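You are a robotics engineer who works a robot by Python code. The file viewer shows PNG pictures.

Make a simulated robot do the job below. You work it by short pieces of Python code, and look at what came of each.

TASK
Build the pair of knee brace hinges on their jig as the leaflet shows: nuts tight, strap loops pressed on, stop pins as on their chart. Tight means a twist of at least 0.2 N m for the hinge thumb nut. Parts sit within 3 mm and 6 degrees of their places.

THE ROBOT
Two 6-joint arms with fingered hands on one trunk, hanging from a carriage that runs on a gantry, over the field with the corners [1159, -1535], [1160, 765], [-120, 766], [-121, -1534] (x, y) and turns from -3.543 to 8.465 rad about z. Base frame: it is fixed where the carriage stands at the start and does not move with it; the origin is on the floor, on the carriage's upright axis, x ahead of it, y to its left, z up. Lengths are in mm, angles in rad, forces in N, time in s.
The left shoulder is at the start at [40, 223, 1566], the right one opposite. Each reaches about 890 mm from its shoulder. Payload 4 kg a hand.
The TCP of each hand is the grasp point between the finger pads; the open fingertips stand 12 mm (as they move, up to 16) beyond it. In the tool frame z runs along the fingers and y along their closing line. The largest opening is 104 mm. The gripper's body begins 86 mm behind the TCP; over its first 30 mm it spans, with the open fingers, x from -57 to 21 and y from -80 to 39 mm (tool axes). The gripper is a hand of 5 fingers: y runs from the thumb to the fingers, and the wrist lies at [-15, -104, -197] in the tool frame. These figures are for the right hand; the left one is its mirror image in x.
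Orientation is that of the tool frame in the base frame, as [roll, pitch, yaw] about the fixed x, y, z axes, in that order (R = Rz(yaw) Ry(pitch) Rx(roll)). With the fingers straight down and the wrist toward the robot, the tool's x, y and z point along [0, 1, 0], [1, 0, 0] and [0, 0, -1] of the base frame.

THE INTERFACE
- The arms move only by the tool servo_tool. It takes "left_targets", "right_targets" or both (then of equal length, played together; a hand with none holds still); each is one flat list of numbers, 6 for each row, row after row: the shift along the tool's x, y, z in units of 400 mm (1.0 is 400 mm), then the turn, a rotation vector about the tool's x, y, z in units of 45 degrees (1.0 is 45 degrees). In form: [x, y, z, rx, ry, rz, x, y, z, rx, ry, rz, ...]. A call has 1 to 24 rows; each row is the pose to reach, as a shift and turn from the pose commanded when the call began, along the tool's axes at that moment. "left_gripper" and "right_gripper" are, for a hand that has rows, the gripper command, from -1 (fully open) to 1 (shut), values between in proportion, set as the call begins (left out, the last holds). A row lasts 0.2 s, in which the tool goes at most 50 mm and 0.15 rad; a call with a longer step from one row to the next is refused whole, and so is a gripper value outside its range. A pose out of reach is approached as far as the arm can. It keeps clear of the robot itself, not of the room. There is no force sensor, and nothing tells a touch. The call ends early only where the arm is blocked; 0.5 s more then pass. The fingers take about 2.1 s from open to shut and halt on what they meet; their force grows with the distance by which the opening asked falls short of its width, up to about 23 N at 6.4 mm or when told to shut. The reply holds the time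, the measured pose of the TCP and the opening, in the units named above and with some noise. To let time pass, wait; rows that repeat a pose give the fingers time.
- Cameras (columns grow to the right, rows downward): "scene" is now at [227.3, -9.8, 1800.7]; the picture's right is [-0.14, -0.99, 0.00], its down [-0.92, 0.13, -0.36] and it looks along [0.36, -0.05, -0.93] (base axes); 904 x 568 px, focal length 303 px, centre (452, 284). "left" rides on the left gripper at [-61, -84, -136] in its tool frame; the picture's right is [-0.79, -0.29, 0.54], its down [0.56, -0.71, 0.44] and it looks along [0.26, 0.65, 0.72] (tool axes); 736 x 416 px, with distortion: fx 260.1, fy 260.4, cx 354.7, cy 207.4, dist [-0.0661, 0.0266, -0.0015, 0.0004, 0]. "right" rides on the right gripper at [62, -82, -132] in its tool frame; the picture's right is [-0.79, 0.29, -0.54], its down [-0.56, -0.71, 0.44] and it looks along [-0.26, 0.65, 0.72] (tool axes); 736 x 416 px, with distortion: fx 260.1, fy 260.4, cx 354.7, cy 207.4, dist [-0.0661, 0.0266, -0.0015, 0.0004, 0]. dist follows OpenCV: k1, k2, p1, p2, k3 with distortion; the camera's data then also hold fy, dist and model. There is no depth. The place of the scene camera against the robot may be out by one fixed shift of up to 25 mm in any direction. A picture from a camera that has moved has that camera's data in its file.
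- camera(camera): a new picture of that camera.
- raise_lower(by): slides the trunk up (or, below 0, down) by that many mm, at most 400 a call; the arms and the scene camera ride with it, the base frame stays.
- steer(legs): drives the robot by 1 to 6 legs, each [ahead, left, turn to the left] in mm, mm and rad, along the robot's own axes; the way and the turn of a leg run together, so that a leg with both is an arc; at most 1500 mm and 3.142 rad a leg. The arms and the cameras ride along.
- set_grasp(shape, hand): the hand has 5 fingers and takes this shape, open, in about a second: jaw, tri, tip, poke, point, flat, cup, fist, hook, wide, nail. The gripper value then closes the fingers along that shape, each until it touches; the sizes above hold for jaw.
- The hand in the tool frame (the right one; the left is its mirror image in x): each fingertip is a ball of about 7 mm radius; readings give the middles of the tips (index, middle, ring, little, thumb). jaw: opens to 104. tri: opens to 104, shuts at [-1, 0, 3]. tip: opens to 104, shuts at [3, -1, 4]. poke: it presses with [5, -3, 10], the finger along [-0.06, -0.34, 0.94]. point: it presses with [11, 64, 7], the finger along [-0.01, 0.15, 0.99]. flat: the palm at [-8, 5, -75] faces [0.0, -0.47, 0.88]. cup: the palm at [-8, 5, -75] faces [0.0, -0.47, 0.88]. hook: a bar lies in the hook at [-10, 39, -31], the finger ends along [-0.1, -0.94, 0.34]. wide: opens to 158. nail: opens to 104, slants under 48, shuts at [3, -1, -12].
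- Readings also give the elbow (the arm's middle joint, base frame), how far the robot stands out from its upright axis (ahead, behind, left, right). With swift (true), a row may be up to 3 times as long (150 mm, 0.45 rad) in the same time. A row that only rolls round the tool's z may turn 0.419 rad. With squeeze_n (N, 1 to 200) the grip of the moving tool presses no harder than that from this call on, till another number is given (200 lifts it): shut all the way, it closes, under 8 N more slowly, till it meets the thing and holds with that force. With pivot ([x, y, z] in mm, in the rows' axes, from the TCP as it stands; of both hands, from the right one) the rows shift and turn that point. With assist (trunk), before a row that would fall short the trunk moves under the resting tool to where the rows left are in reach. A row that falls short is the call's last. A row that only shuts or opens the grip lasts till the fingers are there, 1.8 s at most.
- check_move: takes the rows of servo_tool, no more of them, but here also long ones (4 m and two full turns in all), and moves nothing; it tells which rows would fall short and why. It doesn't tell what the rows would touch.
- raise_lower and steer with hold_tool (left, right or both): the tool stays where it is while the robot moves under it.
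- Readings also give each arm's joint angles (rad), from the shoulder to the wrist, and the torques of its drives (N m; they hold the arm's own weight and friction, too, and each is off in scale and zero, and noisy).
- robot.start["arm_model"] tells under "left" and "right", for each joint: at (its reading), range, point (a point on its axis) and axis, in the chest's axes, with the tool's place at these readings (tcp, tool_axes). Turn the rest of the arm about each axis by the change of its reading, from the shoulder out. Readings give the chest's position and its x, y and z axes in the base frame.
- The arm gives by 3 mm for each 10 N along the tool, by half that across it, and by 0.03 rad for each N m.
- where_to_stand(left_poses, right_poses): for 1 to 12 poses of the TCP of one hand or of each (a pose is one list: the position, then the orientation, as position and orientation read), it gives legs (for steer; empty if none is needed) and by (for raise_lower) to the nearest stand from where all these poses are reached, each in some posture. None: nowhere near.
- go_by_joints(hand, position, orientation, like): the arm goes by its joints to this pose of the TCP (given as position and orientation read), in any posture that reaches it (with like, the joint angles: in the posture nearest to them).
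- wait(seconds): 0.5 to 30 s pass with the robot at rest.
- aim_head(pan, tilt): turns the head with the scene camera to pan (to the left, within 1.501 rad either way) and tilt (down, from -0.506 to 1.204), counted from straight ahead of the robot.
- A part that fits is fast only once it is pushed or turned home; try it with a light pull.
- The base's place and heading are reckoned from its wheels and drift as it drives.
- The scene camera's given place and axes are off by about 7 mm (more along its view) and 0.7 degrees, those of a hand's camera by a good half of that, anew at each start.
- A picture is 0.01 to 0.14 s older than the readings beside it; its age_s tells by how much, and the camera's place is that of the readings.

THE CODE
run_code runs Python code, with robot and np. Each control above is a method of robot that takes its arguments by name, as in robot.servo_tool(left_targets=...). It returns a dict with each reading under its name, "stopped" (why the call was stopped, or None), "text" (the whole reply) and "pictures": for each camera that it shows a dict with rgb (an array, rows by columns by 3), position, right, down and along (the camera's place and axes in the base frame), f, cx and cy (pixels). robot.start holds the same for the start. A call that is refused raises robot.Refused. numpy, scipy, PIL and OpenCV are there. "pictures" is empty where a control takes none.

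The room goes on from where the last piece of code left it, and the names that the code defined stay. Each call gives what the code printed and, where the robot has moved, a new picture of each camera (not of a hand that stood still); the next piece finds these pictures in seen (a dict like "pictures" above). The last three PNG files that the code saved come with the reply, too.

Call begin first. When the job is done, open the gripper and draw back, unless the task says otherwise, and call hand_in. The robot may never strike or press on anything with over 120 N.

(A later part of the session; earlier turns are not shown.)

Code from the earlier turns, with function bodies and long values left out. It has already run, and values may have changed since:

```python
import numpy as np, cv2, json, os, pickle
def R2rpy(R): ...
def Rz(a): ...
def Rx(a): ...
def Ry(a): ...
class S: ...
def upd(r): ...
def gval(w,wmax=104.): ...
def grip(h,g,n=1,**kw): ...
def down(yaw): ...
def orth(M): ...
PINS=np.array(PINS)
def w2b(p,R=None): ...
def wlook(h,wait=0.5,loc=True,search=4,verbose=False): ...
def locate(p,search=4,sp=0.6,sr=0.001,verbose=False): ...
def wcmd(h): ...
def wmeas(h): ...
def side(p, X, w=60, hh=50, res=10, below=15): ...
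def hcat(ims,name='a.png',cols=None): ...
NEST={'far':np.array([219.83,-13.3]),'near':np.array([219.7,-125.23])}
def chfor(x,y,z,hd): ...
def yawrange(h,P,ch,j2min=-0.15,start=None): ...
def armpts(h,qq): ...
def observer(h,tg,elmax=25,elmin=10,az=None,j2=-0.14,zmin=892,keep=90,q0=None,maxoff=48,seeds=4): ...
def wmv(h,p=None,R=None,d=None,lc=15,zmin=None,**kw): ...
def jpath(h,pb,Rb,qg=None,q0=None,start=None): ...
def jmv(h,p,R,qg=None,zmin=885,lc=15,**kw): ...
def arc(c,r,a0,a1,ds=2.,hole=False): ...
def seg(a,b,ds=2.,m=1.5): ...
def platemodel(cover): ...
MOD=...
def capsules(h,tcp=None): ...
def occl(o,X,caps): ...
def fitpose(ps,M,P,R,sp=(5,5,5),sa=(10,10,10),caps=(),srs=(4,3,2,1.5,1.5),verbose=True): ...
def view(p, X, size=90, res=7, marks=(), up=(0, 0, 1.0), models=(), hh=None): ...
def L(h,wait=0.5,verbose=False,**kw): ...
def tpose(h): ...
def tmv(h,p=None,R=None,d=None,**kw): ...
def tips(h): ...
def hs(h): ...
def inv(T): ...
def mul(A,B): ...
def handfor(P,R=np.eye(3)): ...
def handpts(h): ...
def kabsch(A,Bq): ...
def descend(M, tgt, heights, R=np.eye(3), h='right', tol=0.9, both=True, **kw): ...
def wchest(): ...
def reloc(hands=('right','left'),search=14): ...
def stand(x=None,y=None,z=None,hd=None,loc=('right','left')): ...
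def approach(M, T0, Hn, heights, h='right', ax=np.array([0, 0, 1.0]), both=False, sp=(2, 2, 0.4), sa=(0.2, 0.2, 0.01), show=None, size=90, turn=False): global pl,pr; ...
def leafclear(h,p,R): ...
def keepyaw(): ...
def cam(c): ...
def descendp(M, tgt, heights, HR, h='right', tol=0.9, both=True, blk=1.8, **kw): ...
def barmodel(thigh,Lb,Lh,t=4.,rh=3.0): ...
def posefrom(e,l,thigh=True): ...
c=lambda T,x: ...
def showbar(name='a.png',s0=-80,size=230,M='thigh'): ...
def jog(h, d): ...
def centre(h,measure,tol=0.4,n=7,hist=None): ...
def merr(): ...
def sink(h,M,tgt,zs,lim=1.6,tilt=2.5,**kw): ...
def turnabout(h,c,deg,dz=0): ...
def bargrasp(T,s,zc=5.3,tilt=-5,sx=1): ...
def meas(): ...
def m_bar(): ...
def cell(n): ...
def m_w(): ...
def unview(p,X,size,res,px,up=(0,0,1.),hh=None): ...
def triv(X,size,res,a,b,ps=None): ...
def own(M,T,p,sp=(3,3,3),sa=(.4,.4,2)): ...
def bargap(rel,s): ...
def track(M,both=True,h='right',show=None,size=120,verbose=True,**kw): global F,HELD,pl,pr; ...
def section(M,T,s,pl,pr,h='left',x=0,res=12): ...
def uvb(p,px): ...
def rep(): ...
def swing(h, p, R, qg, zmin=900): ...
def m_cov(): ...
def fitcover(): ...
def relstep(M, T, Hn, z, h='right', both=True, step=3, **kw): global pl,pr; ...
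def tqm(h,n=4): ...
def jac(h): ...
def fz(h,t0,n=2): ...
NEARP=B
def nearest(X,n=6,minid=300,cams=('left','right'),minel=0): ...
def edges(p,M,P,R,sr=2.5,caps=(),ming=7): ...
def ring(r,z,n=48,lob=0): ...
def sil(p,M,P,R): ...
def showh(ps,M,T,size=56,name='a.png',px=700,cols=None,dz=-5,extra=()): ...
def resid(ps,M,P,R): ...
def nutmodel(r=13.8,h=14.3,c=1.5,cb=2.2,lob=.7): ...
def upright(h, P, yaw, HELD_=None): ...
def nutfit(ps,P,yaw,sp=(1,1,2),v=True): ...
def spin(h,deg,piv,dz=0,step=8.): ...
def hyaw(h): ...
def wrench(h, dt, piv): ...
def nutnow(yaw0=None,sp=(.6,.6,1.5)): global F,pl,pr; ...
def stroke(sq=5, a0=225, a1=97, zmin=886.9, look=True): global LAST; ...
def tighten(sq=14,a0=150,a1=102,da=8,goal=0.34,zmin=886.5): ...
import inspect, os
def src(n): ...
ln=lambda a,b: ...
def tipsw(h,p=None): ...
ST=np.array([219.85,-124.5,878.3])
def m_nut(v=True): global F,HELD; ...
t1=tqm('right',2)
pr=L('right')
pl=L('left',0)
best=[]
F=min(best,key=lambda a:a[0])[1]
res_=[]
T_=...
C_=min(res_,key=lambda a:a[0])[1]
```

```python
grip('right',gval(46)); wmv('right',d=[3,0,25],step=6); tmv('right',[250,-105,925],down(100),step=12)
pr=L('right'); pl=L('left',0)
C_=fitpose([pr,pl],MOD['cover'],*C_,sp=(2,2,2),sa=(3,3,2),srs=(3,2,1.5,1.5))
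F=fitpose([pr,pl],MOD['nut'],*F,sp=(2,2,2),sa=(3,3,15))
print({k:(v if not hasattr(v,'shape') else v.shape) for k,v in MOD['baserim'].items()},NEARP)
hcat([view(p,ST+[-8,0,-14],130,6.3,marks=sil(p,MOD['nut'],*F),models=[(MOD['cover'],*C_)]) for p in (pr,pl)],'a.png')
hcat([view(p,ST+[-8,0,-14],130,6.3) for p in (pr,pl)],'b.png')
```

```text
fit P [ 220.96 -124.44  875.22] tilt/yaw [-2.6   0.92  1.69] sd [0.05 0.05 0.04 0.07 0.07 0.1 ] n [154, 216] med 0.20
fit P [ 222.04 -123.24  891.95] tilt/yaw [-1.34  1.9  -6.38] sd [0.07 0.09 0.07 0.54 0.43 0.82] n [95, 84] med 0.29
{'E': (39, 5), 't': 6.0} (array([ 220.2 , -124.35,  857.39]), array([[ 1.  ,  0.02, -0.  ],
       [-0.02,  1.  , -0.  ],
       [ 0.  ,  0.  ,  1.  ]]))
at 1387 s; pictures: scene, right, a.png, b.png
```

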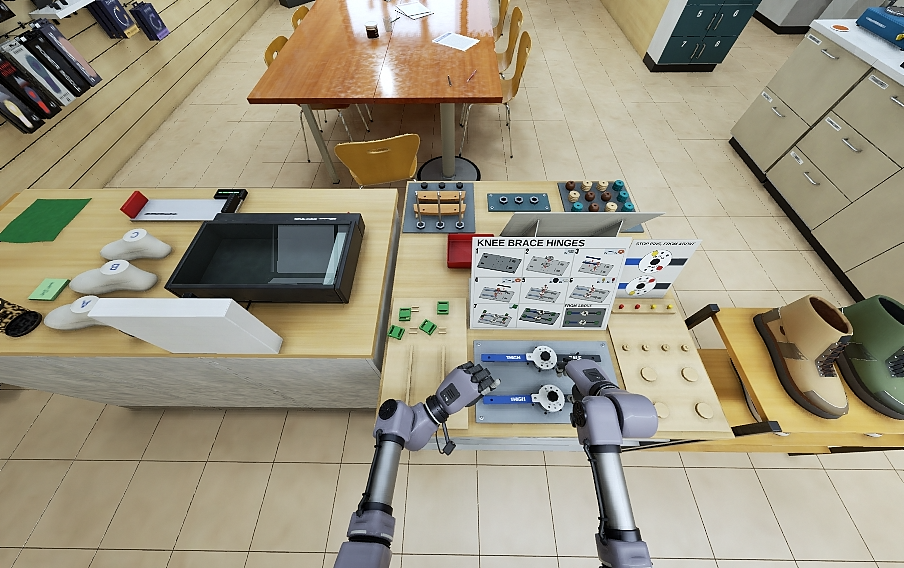

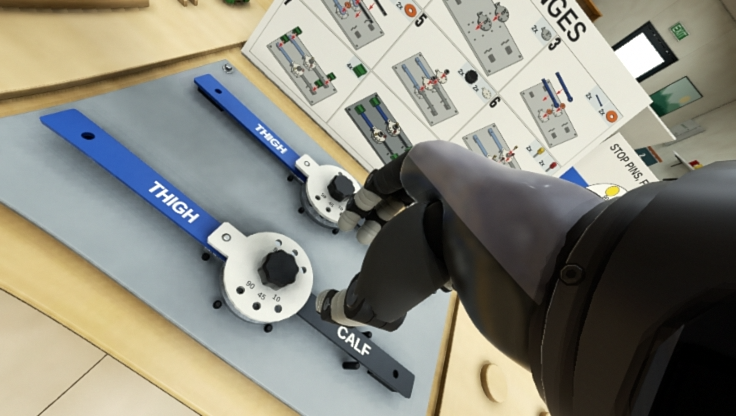

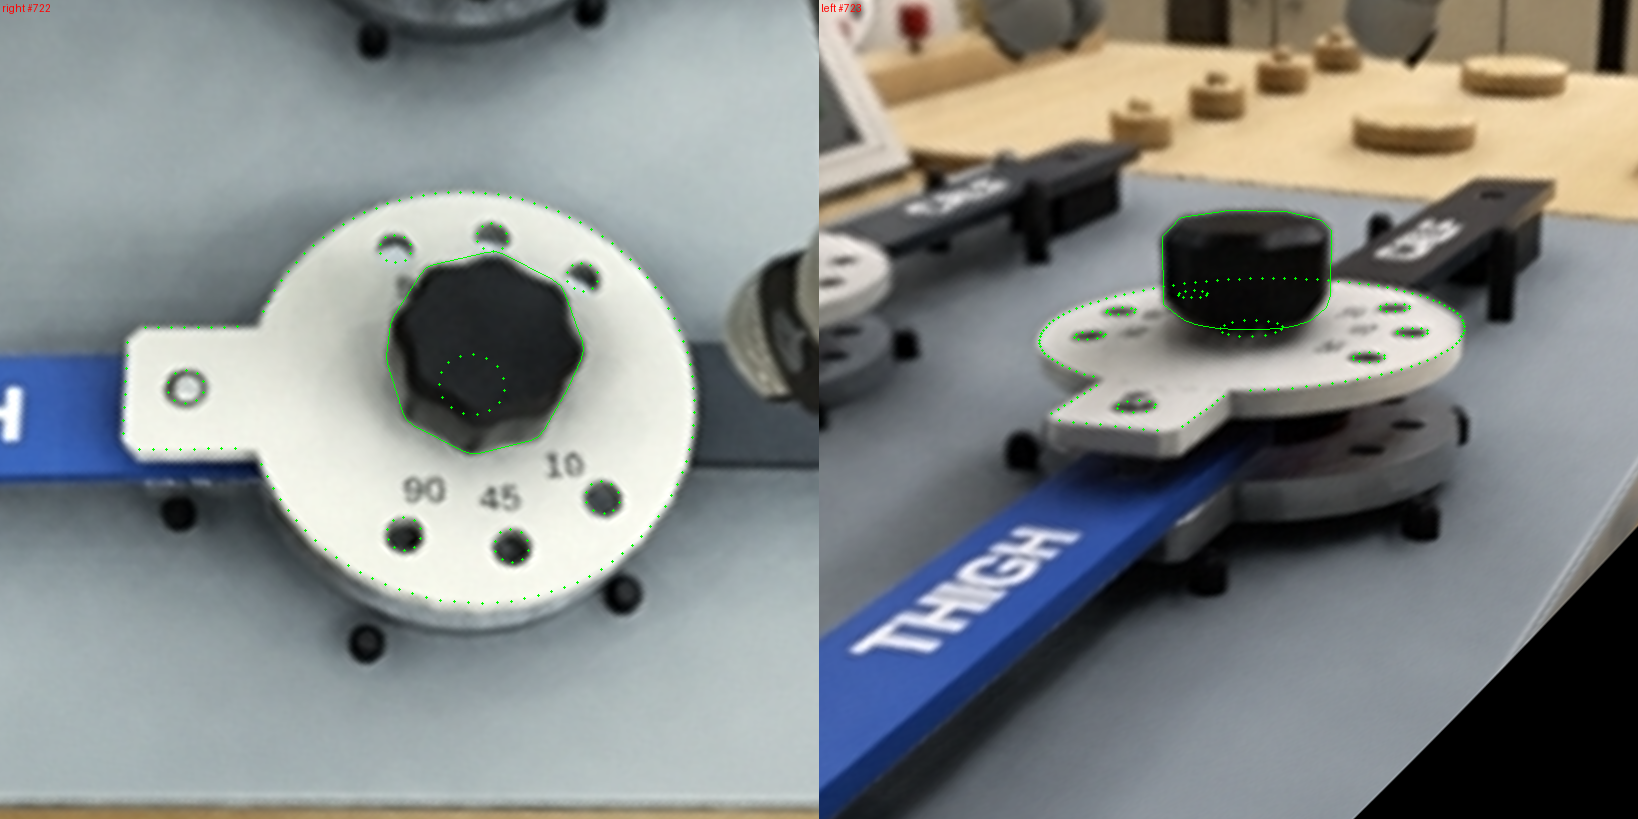

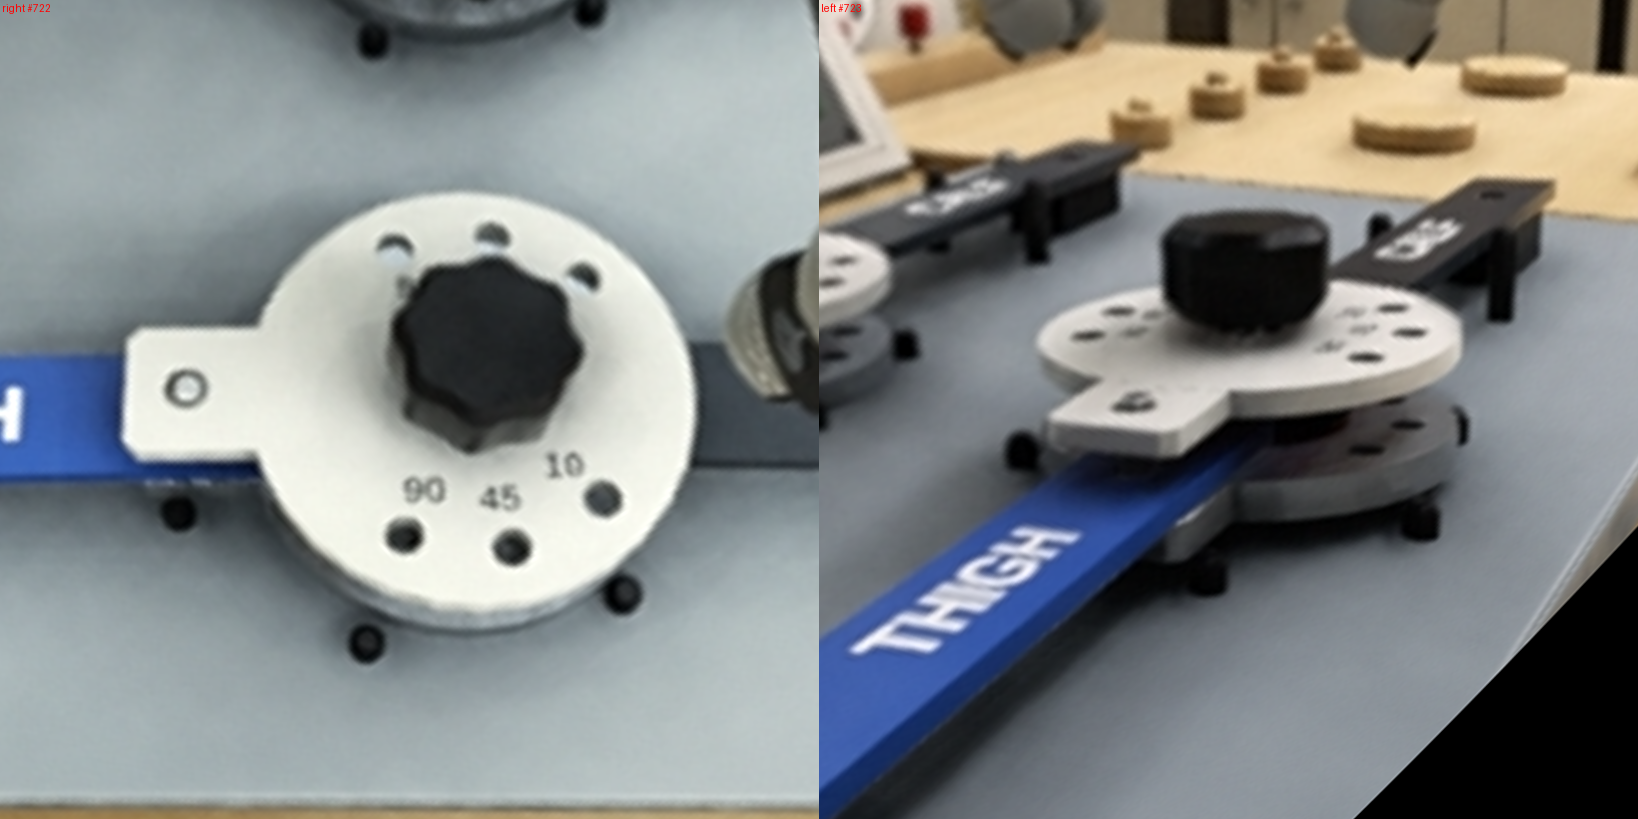

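```python
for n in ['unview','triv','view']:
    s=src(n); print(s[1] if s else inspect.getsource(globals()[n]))
E=MOD['base']['E']; print(np.round(E[E[:,4]==0][:,:2][::2],1).tolist())
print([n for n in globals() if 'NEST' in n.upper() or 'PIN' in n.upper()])
for M_ in ('thigh','calf'): print(M_,MOD[M_]['E'][:,:2].min(0),MOD[M_]['E'][:,:2].max(0))
```

```text
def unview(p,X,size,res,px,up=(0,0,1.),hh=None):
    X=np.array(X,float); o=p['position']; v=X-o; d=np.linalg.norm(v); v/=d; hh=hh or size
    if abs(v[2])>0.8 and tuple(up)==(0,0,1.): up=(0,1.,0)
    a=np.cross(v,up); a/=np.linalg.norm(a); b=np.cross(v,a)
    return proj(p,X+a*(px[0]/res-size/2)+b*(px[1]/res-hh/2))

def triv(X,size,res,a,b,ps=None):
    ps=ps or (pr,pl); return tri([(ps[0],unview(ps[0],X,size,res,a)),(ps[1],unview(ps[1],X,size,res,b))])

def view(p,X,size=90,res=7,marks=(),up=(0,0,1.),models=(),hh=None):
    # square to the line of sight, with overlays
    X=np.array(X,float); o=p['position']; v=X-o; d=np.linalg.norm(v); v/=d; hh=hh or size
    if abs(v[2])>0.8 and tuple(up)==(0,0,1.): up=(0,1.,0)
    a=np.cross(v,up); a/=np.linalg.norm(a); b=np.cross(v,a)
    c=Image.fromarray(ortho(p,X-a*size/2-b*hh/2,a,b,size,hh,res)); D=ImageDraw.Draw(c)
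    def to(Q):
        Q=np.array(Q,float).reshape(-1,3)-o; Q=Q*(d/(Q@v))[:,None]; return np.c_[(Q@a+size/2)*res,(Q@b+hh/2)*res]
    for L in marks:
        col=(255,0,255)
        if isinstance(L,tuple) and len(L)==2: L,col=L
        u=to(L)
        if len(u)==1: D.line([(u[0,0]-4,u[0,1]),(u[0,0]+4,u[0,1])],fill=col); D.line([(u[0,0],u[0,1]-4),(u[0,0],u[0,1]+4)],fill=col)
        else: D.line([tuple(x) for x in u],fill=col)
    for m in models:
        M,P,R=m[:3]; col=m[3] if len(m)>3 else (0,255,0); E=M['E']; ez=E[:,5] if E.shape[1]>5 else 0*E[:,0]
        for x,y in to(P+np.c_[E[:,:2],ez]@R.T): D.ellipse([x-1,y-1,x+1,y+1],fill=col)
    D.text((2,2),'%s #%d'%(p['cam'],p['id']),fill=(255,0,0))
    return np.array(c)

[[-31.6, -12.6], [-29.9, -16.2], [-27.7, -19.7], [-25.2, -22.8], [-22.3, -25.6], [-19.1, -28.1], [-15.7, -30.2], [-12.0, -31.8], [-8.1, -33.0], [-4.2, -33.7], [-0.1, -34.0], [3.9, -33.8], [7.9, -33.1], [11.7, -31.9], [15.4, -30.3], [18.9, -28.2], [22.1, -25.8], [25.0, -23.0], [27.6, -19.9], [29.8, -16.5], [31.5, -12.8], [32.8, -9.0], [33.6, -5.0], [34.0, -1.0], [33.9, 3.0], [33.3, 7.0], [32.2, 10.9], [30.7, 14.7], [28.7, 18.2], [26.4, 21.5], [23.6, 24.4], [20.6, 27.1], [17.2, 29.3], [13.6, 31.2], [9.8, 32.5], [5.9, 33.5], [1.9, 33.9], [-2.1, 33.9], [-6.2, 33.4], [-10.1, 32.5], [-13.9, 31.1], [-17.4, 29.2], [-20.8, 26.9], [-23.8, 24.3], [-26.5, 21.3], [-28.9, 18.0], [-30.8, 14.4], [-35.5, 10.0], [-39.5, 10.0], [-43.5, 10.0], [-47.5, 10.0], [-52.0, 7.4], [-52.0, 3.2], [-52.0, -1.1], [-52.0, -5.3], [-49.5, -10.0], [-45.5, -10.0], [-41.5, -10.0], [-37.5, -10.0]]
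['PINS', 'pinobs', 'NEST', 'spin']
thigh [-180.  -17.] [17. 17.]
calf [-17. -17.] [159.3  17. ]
at 1387 s; pictures: none, as the robot has not moved
```

```python
print(PINS); print(NEST)
TH_=fitpose([pr,pl],MOD['thigh'],np.array([221,-124.5,866.]),C_[1],sp=(2,2,2),sa=(2,2,3))
CA_=fitpose([pr,pl],MOD['calf'],np.array([221,-124.5,871.]),Rx(-2)@Ry(1),sp=(2,2,2),sa=(2,2,3))
B_=(C_[0]+C_[1]@[0,0,-14.8],C_[1])
pins=[np.r_[np.array(p_)[:2],856.] for p_ in (PINS.values() if isinstance(PINS,dict) else PINS)]
hcat([view(p,ST+[-8,0,-20],130,6.3,marks=pins,models=[(MOD['base'],*B_),(MOD['base'],B_[0]+B_[1]@[0,0,-6],B_[1],(255,255,0)),(MOD['thigh'],*TH_,(255,0,0))]) for p in (pr,pl)],'a.png')
```

```text
[[ 175.78    0.44  853.86]
 [ 175.78  -26.52  853.85]
 [ 206.34   21.57  853.87]
 [ 206.35  -47.57  853.81]
 [ 247.03   13.6   853.69]
 [ 247.15  -39.44  853.78]
 [ 175.86 -111.3   853.83]
 [ 176.03 -138.28  854.14]
 [ 206.41  -90.19  853.75]
 [ 206.53 -159.34  854.05]
 [ 247.19  -98.28  853.89]
 [ 247.19 -151.18  853.7 ]]
{'far': array([219.83, -13.3 ]), 'near': array([ 219.7 , -125.23])}
fit P [ 221.17 -124.82  866.67] tilt/yaw [-4.32  1.    1.93] sd [0.15 0.14 0.19 0.18 0.1  0.07] n [98, 74] med 0.15
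fit P [ 221.95 -124.96  872.12] tilt/yaw [-3.67  1.4   0.26] sd [0.16 0.13 0.18 0.45 0.09 0.08] n [62, 62] med 0.16
at 1387 s; pictures: a.png
```

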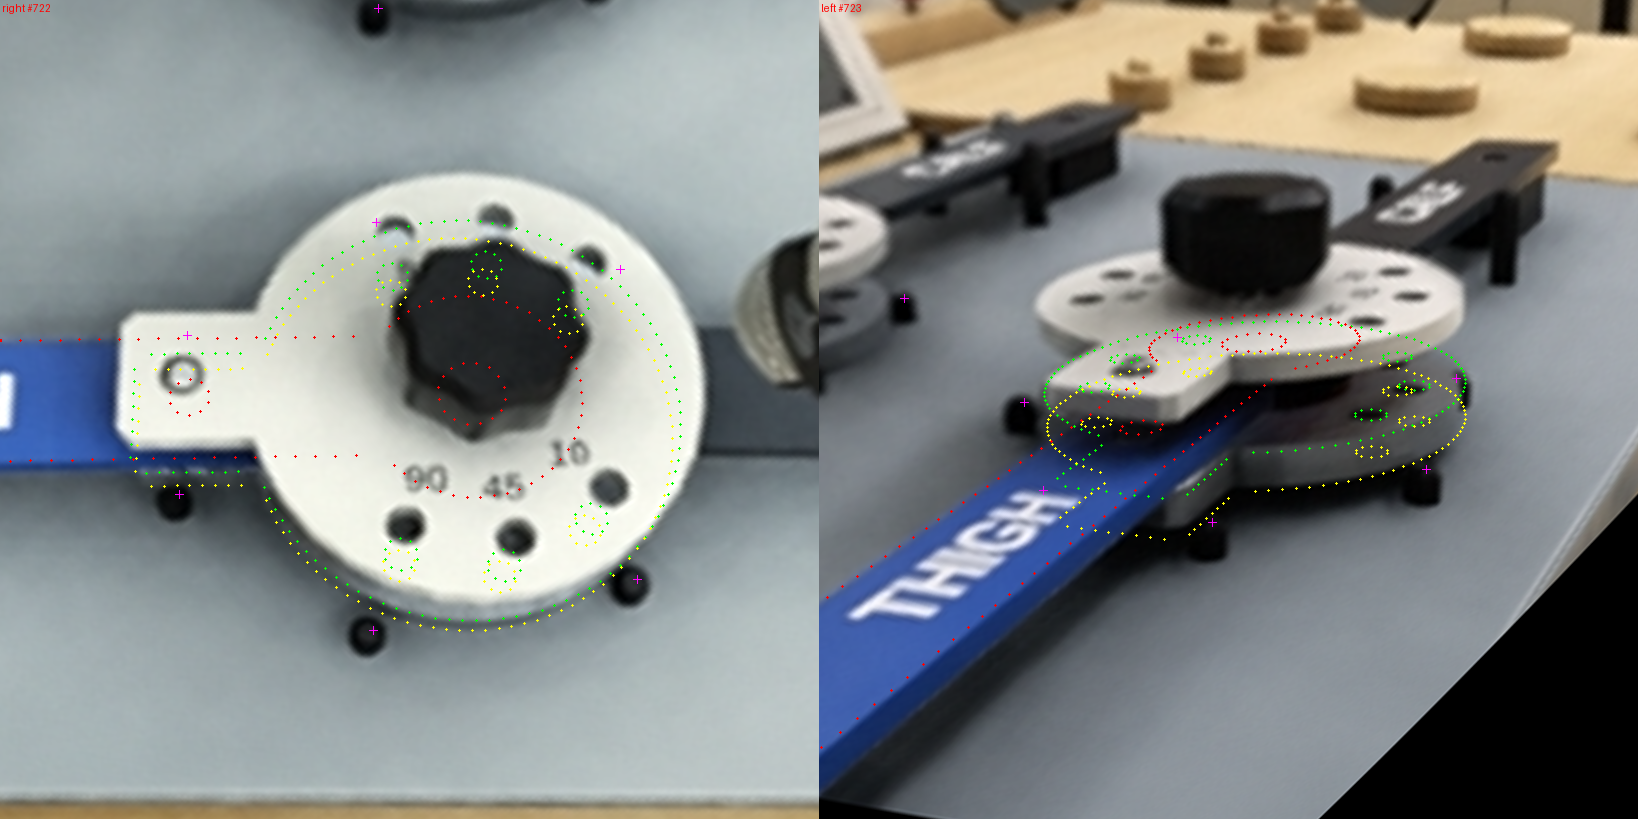

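```python
print(yawrange('right',[140,-120,870],wchest()))
wmv('left',d=[-70,0,0],step=20)
Rh=down(118); th=tips('right')[4]; print(th)
tgt=np.array([143,-137.6-8-5,866.])
tmv('right',tgt-Rh@th+[0,0,45],Rh,step=20); tmv('right',tgt-Rh@th+[0,0,14],Rh,step=8)
pr=L('right'); pl=L('left',0); print(tipsw('right',pr)[[0,1,4]])
hcat([view(p,[165,-125,866],150,5.3,marks=list(tipsw('right',pr)[[0,1,4]]),models=[(MOD['thigh'],*TH_,(255,0,0))]) for p in (pr,pl)],'a.png')
```

```text
[[130, 230]]
[ -0.2 -31.5   3.4]
right hand would fall short: row 6, 7 (row 6: the arm would meet the robot's body; short by 8.0 mm and 0.017 rad; another posture of the arm reaches the last pose; with assist the robot looks for a place from which the rows are in reach)
right fingertips at the last pose, as now bent (base frame): [[107.0, -101.0, 910.0], [123.0, -92.0, 910.0], [154.0, -118.0, 970.0], [170.0, -113.0, 976.0], [143.0, -151.0, 911.0]]
Traceback (most recent call last):
  File "code208", line 5, in <module>
    tmv('right',tgt-Rh@th+[0,0,45],Rh,step=20); tmv('right',tgt-Rh@th+[0,0,14],Rh,step=8)
    ~~~^^^^^^^^^^^^^^^^^^^^^^^^^^^^^^^^^^^^^^^
RuntimeError: would fall short
at 1388 s; pictures: scene, left
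```

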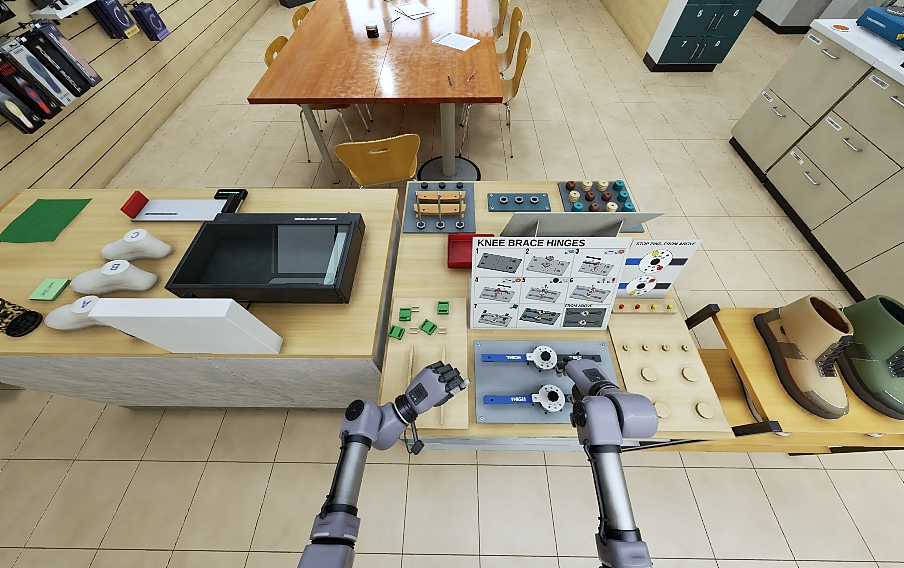

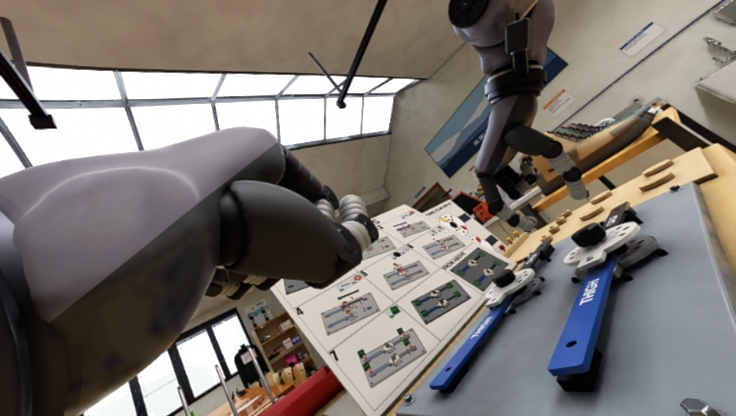

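```python
wmv('left',d=[70,0,0],step=20)
stand(-80,-550,1490)
print(yawrange('right',[130,-120,870],wchest()))
Rh=down(112); th=tips('right')[4]
tmv('right',tgt-Rh@th+[0,0,45],Rh,step=20); tmv('right',tgt-Rh@th+[0,0,16],Rh,step=8)
pr=L('right'); pl=L('left',0); print(tipsw('right',pr)[[0,1,4]])
hcat([view(p,[165,-125,866],150,5.3,marks=list(tipsw('right',pr)[[0,1,4]]),models=[(MOD['thigh'],*TH_,(255,0,0))]) for p in (pr,pl)],'a.png')
```

```text
stand [ -79.28 -548.94 1490.01] hd 89.82
  reloc right n 59 med 0.03 dp [ 0.12  1.35 -0.91] [0.04 0.02 0.07]
  reloc left n 74 med 0.07 dp [-1.64  0.84 -0.55] [-0.04 -0.06 -0.05]
  WB yaw -0.01 shift at the jig [-0.4   0.98 -0.62] chest [ -79.97 -547.87 1489.28]
[[100, 260]]
[[ 113.75  -95.23  880.14]
 [ 129.47  -88.75  880.01]
 [ 143.43 -149.24  880.88]]
at 1395 s; pictures: scene, right, left, a.png
```

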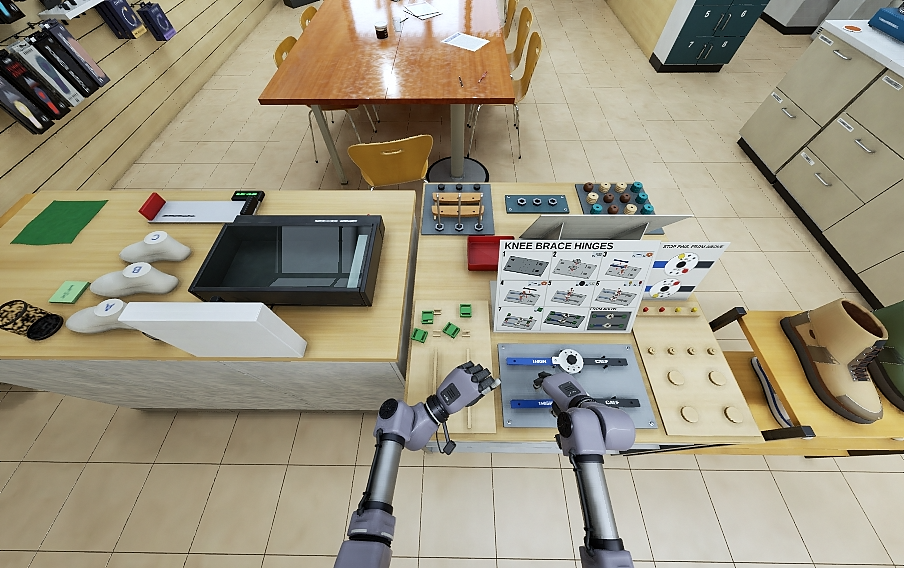

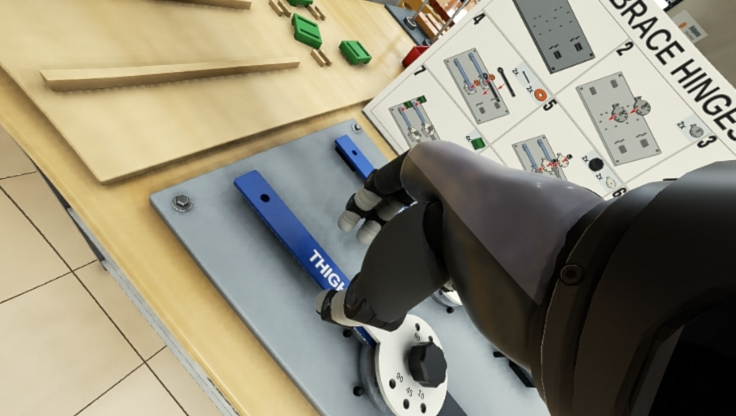

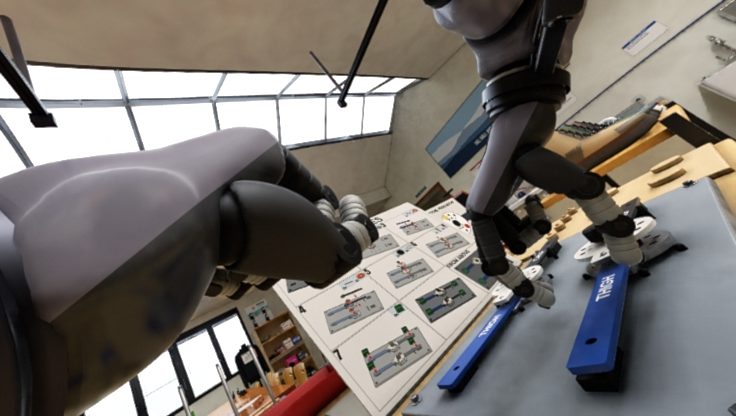

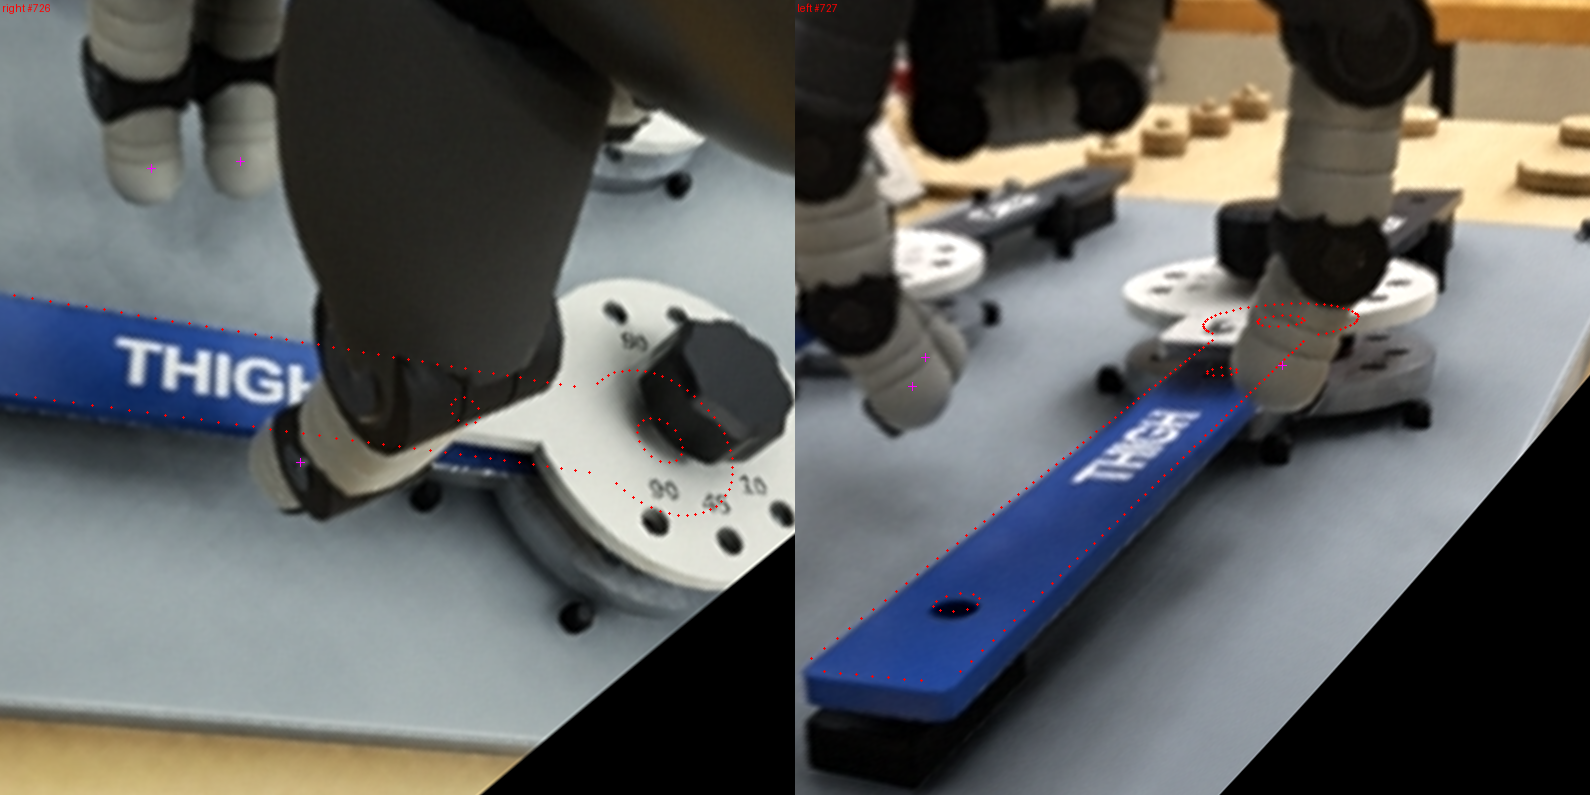

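```python
def thighnow(T0,sp=(2,2,3),v=True):
    global pr,pl
    pr=L('right'); pl=L('left',0); best=None
    for T1 in (T0,(np.array([220.3,-124.7,863.]),Rz(0.5))):
        T_=fitpose([pr,pl],MOD['thigh'],*T1,sp=(1,1.5,2),sa=(2,1.5,2),verbose=False); n_=sum(len(edges(p,MOD['thigh'],*T_,1.)[0]) for p in (pr,pl))
        if best is None or n_>best[0]: best=(n_,T_)
    T_=best[1]; print('   thigh',T_[0],np.degrees(R2rpy(T_[1])),'hole',T_[0]+T_[1]@[-158,0,0],best[0],'thumb',tipsw('right',pr)[4]); return T_
wmv('right',d=[0,0,-15.5],step=4); t0=tqm('right',3); TH_=thighnow(TH_)
for k in range(7):
    wmv('right',d=[0,1.5,0]); f,dt=fz('right',t0); TH_=thighnow(TH_); print(k,'force',f)
    if np.degrees(R2rpy(TH_[1]))[2]<0.35 or abs(f[1])>4: break
hcat([view(p,[165,-125,866],150,5.3,models=[(MOD['thigh'],*TH_,(255,0,0))]) for p in (pr,pl)],'a.png')
```

```text
thigh [ 220.46 -122.73  864.07] [-4.14  1.46  2.44] hole [  62.65 -129.45  868.1 ] 165 thumb [ 143.37 -149.53  865.66]
   thigh [ 220.5  -121.97  863.27] [-4.02  1.72  2.69] hole [  62.75 -129.38  868.01] 165 thumb [ 143.35 -148.16  866.33]
0 force [ 0.01 -0.11  0.14]
   thigh [ 220.33 -122.5   863.8 ] [-4.18  1.54  2.5 ] hole [  62.54 -129.39  868.06] 162 thumb [ 144.22 -147.32  866.45]
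1 force [-0.05 -0.26  0.18]
   thigh [ 220.41 -122.97  864.19] [-4.25  1.4   2.35] hole [  62.59 -129.44  868.06] 162 thumb [ 144.19 -146.08  866.25]
2 force [-0.1   0.22 -0.41]
   thigh [ 220.3  -123.68  862.26] [-2.22  0.06  0.77] hole [  62.31 -125.8   862.44] 162 thumb [ 144.19 -144.06  866.36]
3 force [ 0.1   0.19 -0.74]
   thigh [ 220.35 -123.19  861.84] [-1.93  0.19  0.64] hole [  62.36 -124.95  862.36] 168 thumb [ 144.26 -142.17  866.41]
4 force [-0.11 -0.07 -0.46]
   thigh [ 219.49 -124.33  863.18] [-1.51 -0.71 -0.7 ] hole [  61.51 -122.41  861.22] 161 thumb [ 144.12 -140.81  866.18]
5 force [-0.09 -0.11 -0.53]
at 1410 s; pictures: scene, right, left, a.png
```

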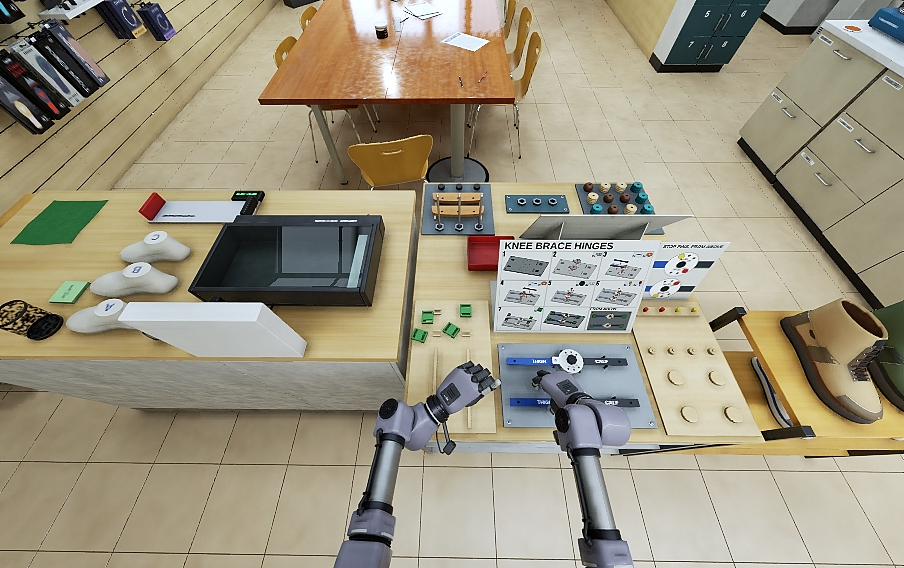

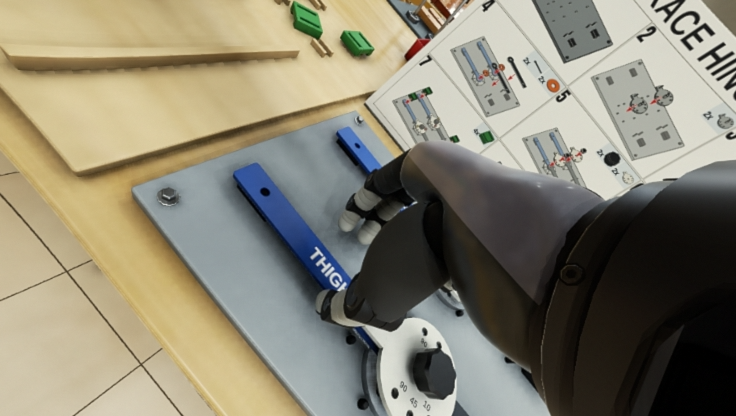

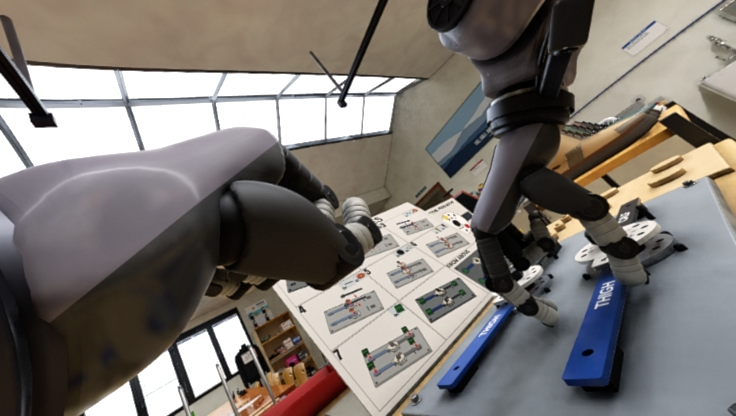

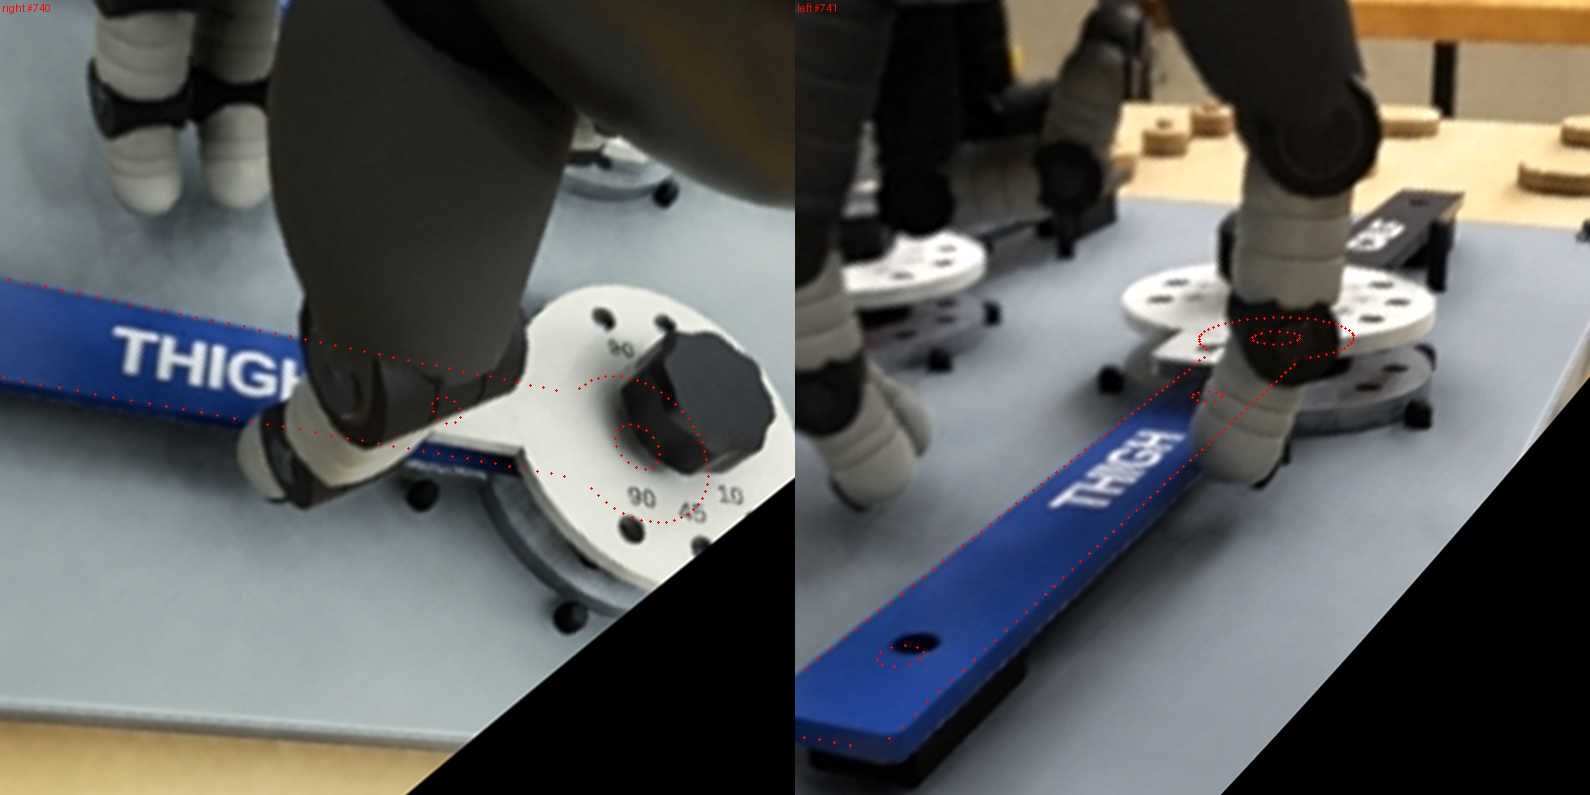

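```python
wmv('right',d=[0,-4,0],step=2); wmv('right',d=[0,0,60],step=12); wmv('right',d=[40,10,0],step=20)
stand(-5,-560,1490)
tmv('right',[245,-108,922],down(102),step=15)
pr=L('right'); pl=L('left',0)
CON=fitpose([pr,pl],MOD['cover'],np.array([220.4,-124.3,872.2]),Rz(-.5),sp=(2,2,2),sa=(2,2,2),srs=(3,2,1.5,1.5))
F=fitpose([pr,pl],MOD['nut'],CON[0]+[0,0,17],Rz(-8),sp=(2,2,2),sa=(2,2,15))
TH_=fitpose([pr,pl],MOD['thigh'],np.array([220.4,-124.3,863.]),Rz(-.5),sp=(1,1,1),sa=(1,.5,3))
CA_=fitpose([pr,pl],MOD['calf'],np.array([220.4,-124.3,868.5]),Rz(0),sp=(1,1,1),sa=(1,.5,3))
hcat([view(p,ST+[-8,0,-14],130,6.3,marks=sil(p,MOD['nut'],*F),models=[(MOD['cover'],*CON)]) for p in (pr,pl)],'a.png')
```

```text
stand [  -4.08 -560.78 1489.48] hd 89.82
  reloc right n 66 med 0.03 dp [ 0.53 -0.03  0.77] [ 0.06 -0.   -0.  ]
  reloc left n 45 med 0.07 dp [ 0.23 -0.67 -0.67] [-0.01 -0.07 -0.07]
  WB yaw -0.05 shift at the jig [ 0.01  0.58 -0.57] chest [  -3.99 -561.03 1489.53]
fit P [ 219.78 -124.5   872.17] tilt/yaw [-0.   -0.23  0.26] sd [0.05 0.04 0.04 0.06 0.06 0.09] n [145, 214] med 0.17
fit P [ 220.19 -124.44  889.78] tilt/yaw [  0.67  -0.34 -12.14] sd [0.07 0.08 0.06 0.46 0.42 0.76] n [95, 81] med 0.23
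fit P [ 220.98 -124.21  863.11] tilt/yaw [-1.71  0.02 -0.06] sd [0.18 0.16 0.19 0.19 0.11 0.09] n [96, 64] med 0.14
fit P [ 220.63 -124.46  868.14] tilt/yaw [-0.48  0.04  0.02] sd [0.16 0.14 0.22 0.51 0.09 0.08] n [72, 58] med 0.12
at 1418 s; pictures: scene, right, left, a.png
```

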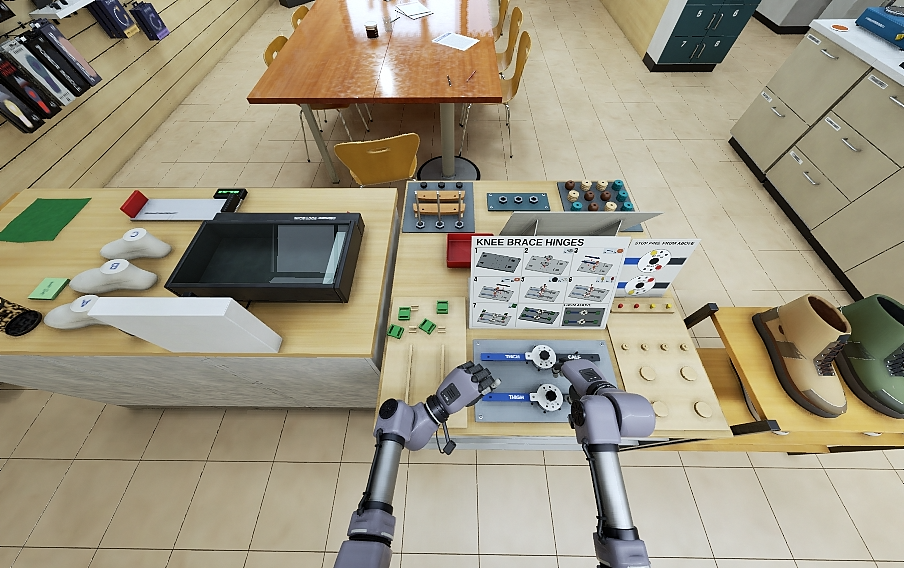

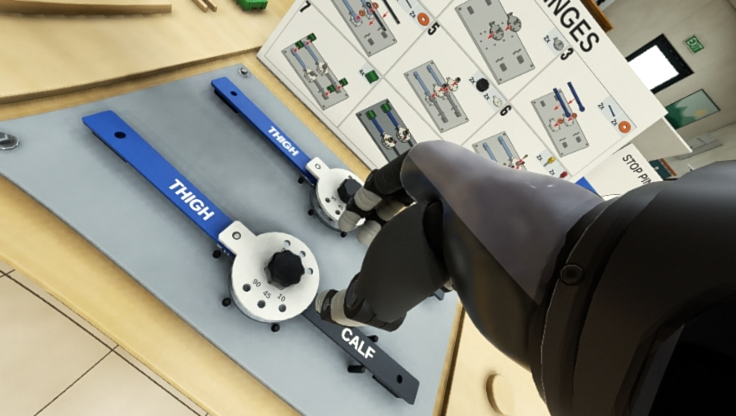

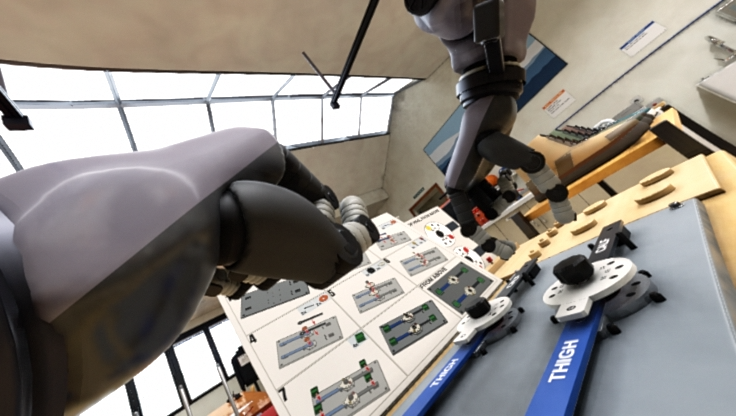

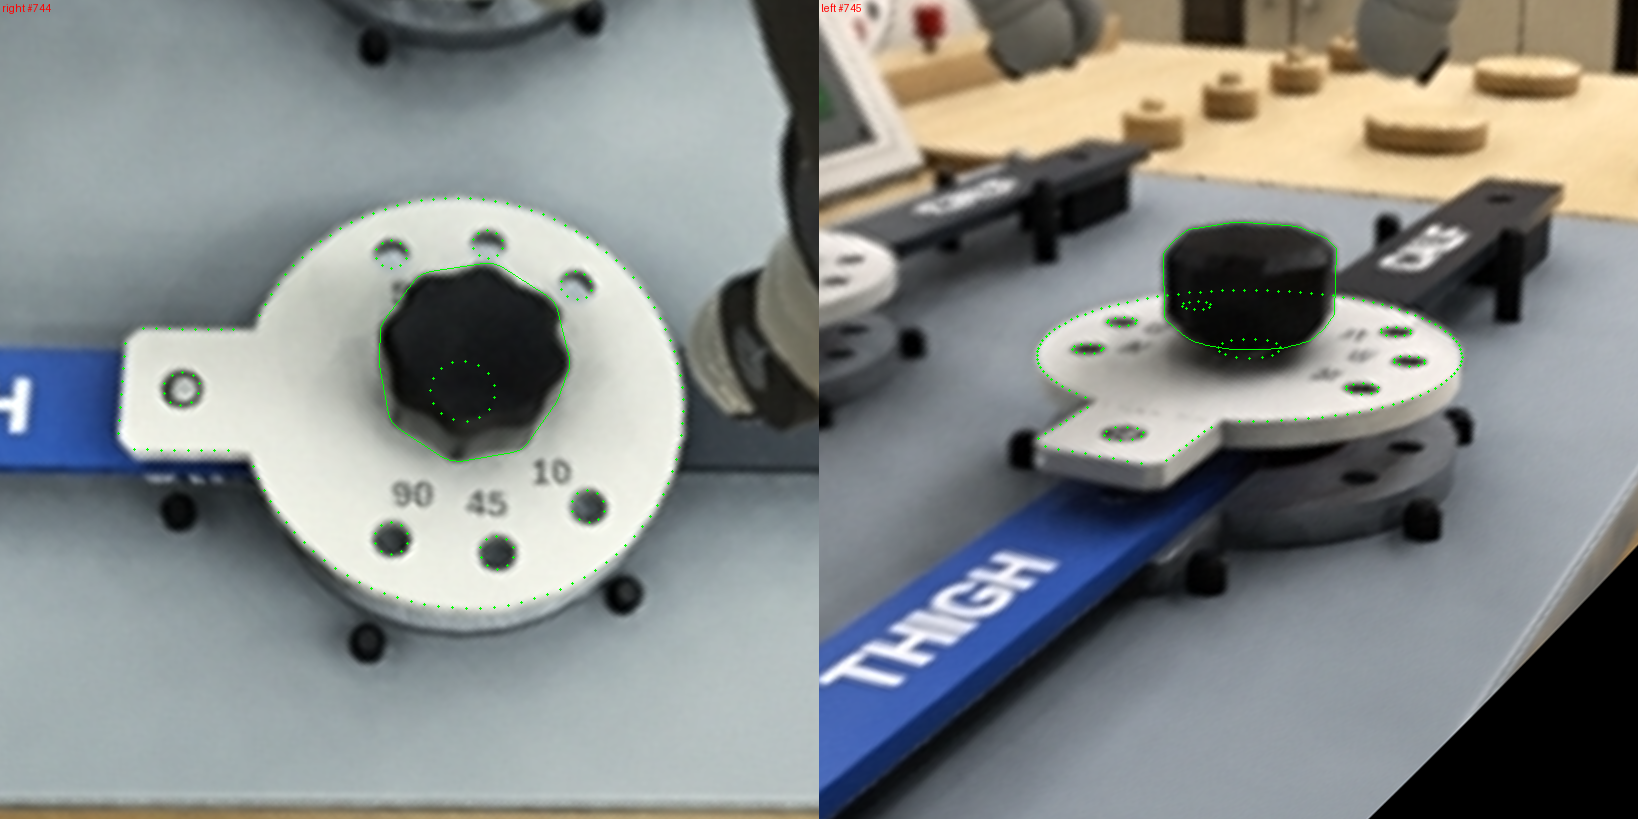

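```python
ST=np.array([220.1,-124.45,878.3]); PIV=(-1.5,0.0)
grip('right',gval(42))
Rh=down(100); tmv('right',np.r_[ST[:2],915]-Rh@[PIV[0],PIV[1],0],Rh,step=12); tmv('right',np.r_[ST[:2],888.5]-Rh@[PIV[0],PIV[1],0],Rh,step=6)
def inhand():
    # the stud's place in the hand, from the right camera alone, on cover and nut together
    p=L('right'); T1=fitpose([p],MOD['cover'],*CON,sp=(3,3,.7),sa=(.3,.3,.5),verbose=False); n_=len(edges(p,MOD['cover'],*T1,1.)[0])
    s=T1[0]+(ST-CON[0]); r=p['tw'][1].T@(s-p['tw'][0]); c=p['cmdw'][0]+p['cmdw'][1]@[PIV[0],PIV[1],0]
    e=(p['tw'][0]+p['tw'][1]@[PIV[0],PIV[1],0]-s)
    print('yaw %.0f'%hyaw('right'),'stud in hand',r,'pivot-stud (world)',e,'n',n_,'lm',p['nlm']); return e
EY=[]
for a in (100,130,160,190,225,190,160,130,100):
    spin('right',a-hyaw('right'),PIV); EY.append((a,inhand()))
```

```text
yaw 100 stud in hand [-2.07 -0.36 10.21] pivot-stud (world) [-0.6   0.21 10.21] n 105 lm 56
yaw 130 stud in hand [-2.17 -0.38 10.96] pivot-stud (world) [-0.75 -0.21 10.96] n 107 lm 46
yaw 160 stud in hand [-1.76 -0.53 10.28] pivot-stud (world) [-0.59 -0.11 10.28] n 92 lm 0
yaw 190 stud in hand [-1.88 -0.45  9.82] pivot-stud (world) [-0.37 -0.49  9.82] n 85 lm 0
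yaw 225 stud in hand [-1.7  -0.08 11.08] pivot-stud (world) [ 0.14 -0.25 11.08] n 76 lm 0
yaw 190 stud in hand [-1.14 -0.54 10.2 ] pivot-stud (world) [-0.55  0.19 10.2 ] n 87 lm 0
yaw 160 stud in hand [-1.21 -0.59 11.03] pivot-stud (world) [-0.39  0.38 11.03] n 96 lm 0
yaw 130 stud in hand [-1.08  0.34 10.56] pivot-stud (world) [ 0.52 -0.01 10.57] n 105 lm 46
yaw 100 stud in hand [-2.15 -0.28  9.35] pivot-stud (world) [-0.7   0.15  9.35] n 103 lm 54
at 1436 s; pictures: scene, right
```

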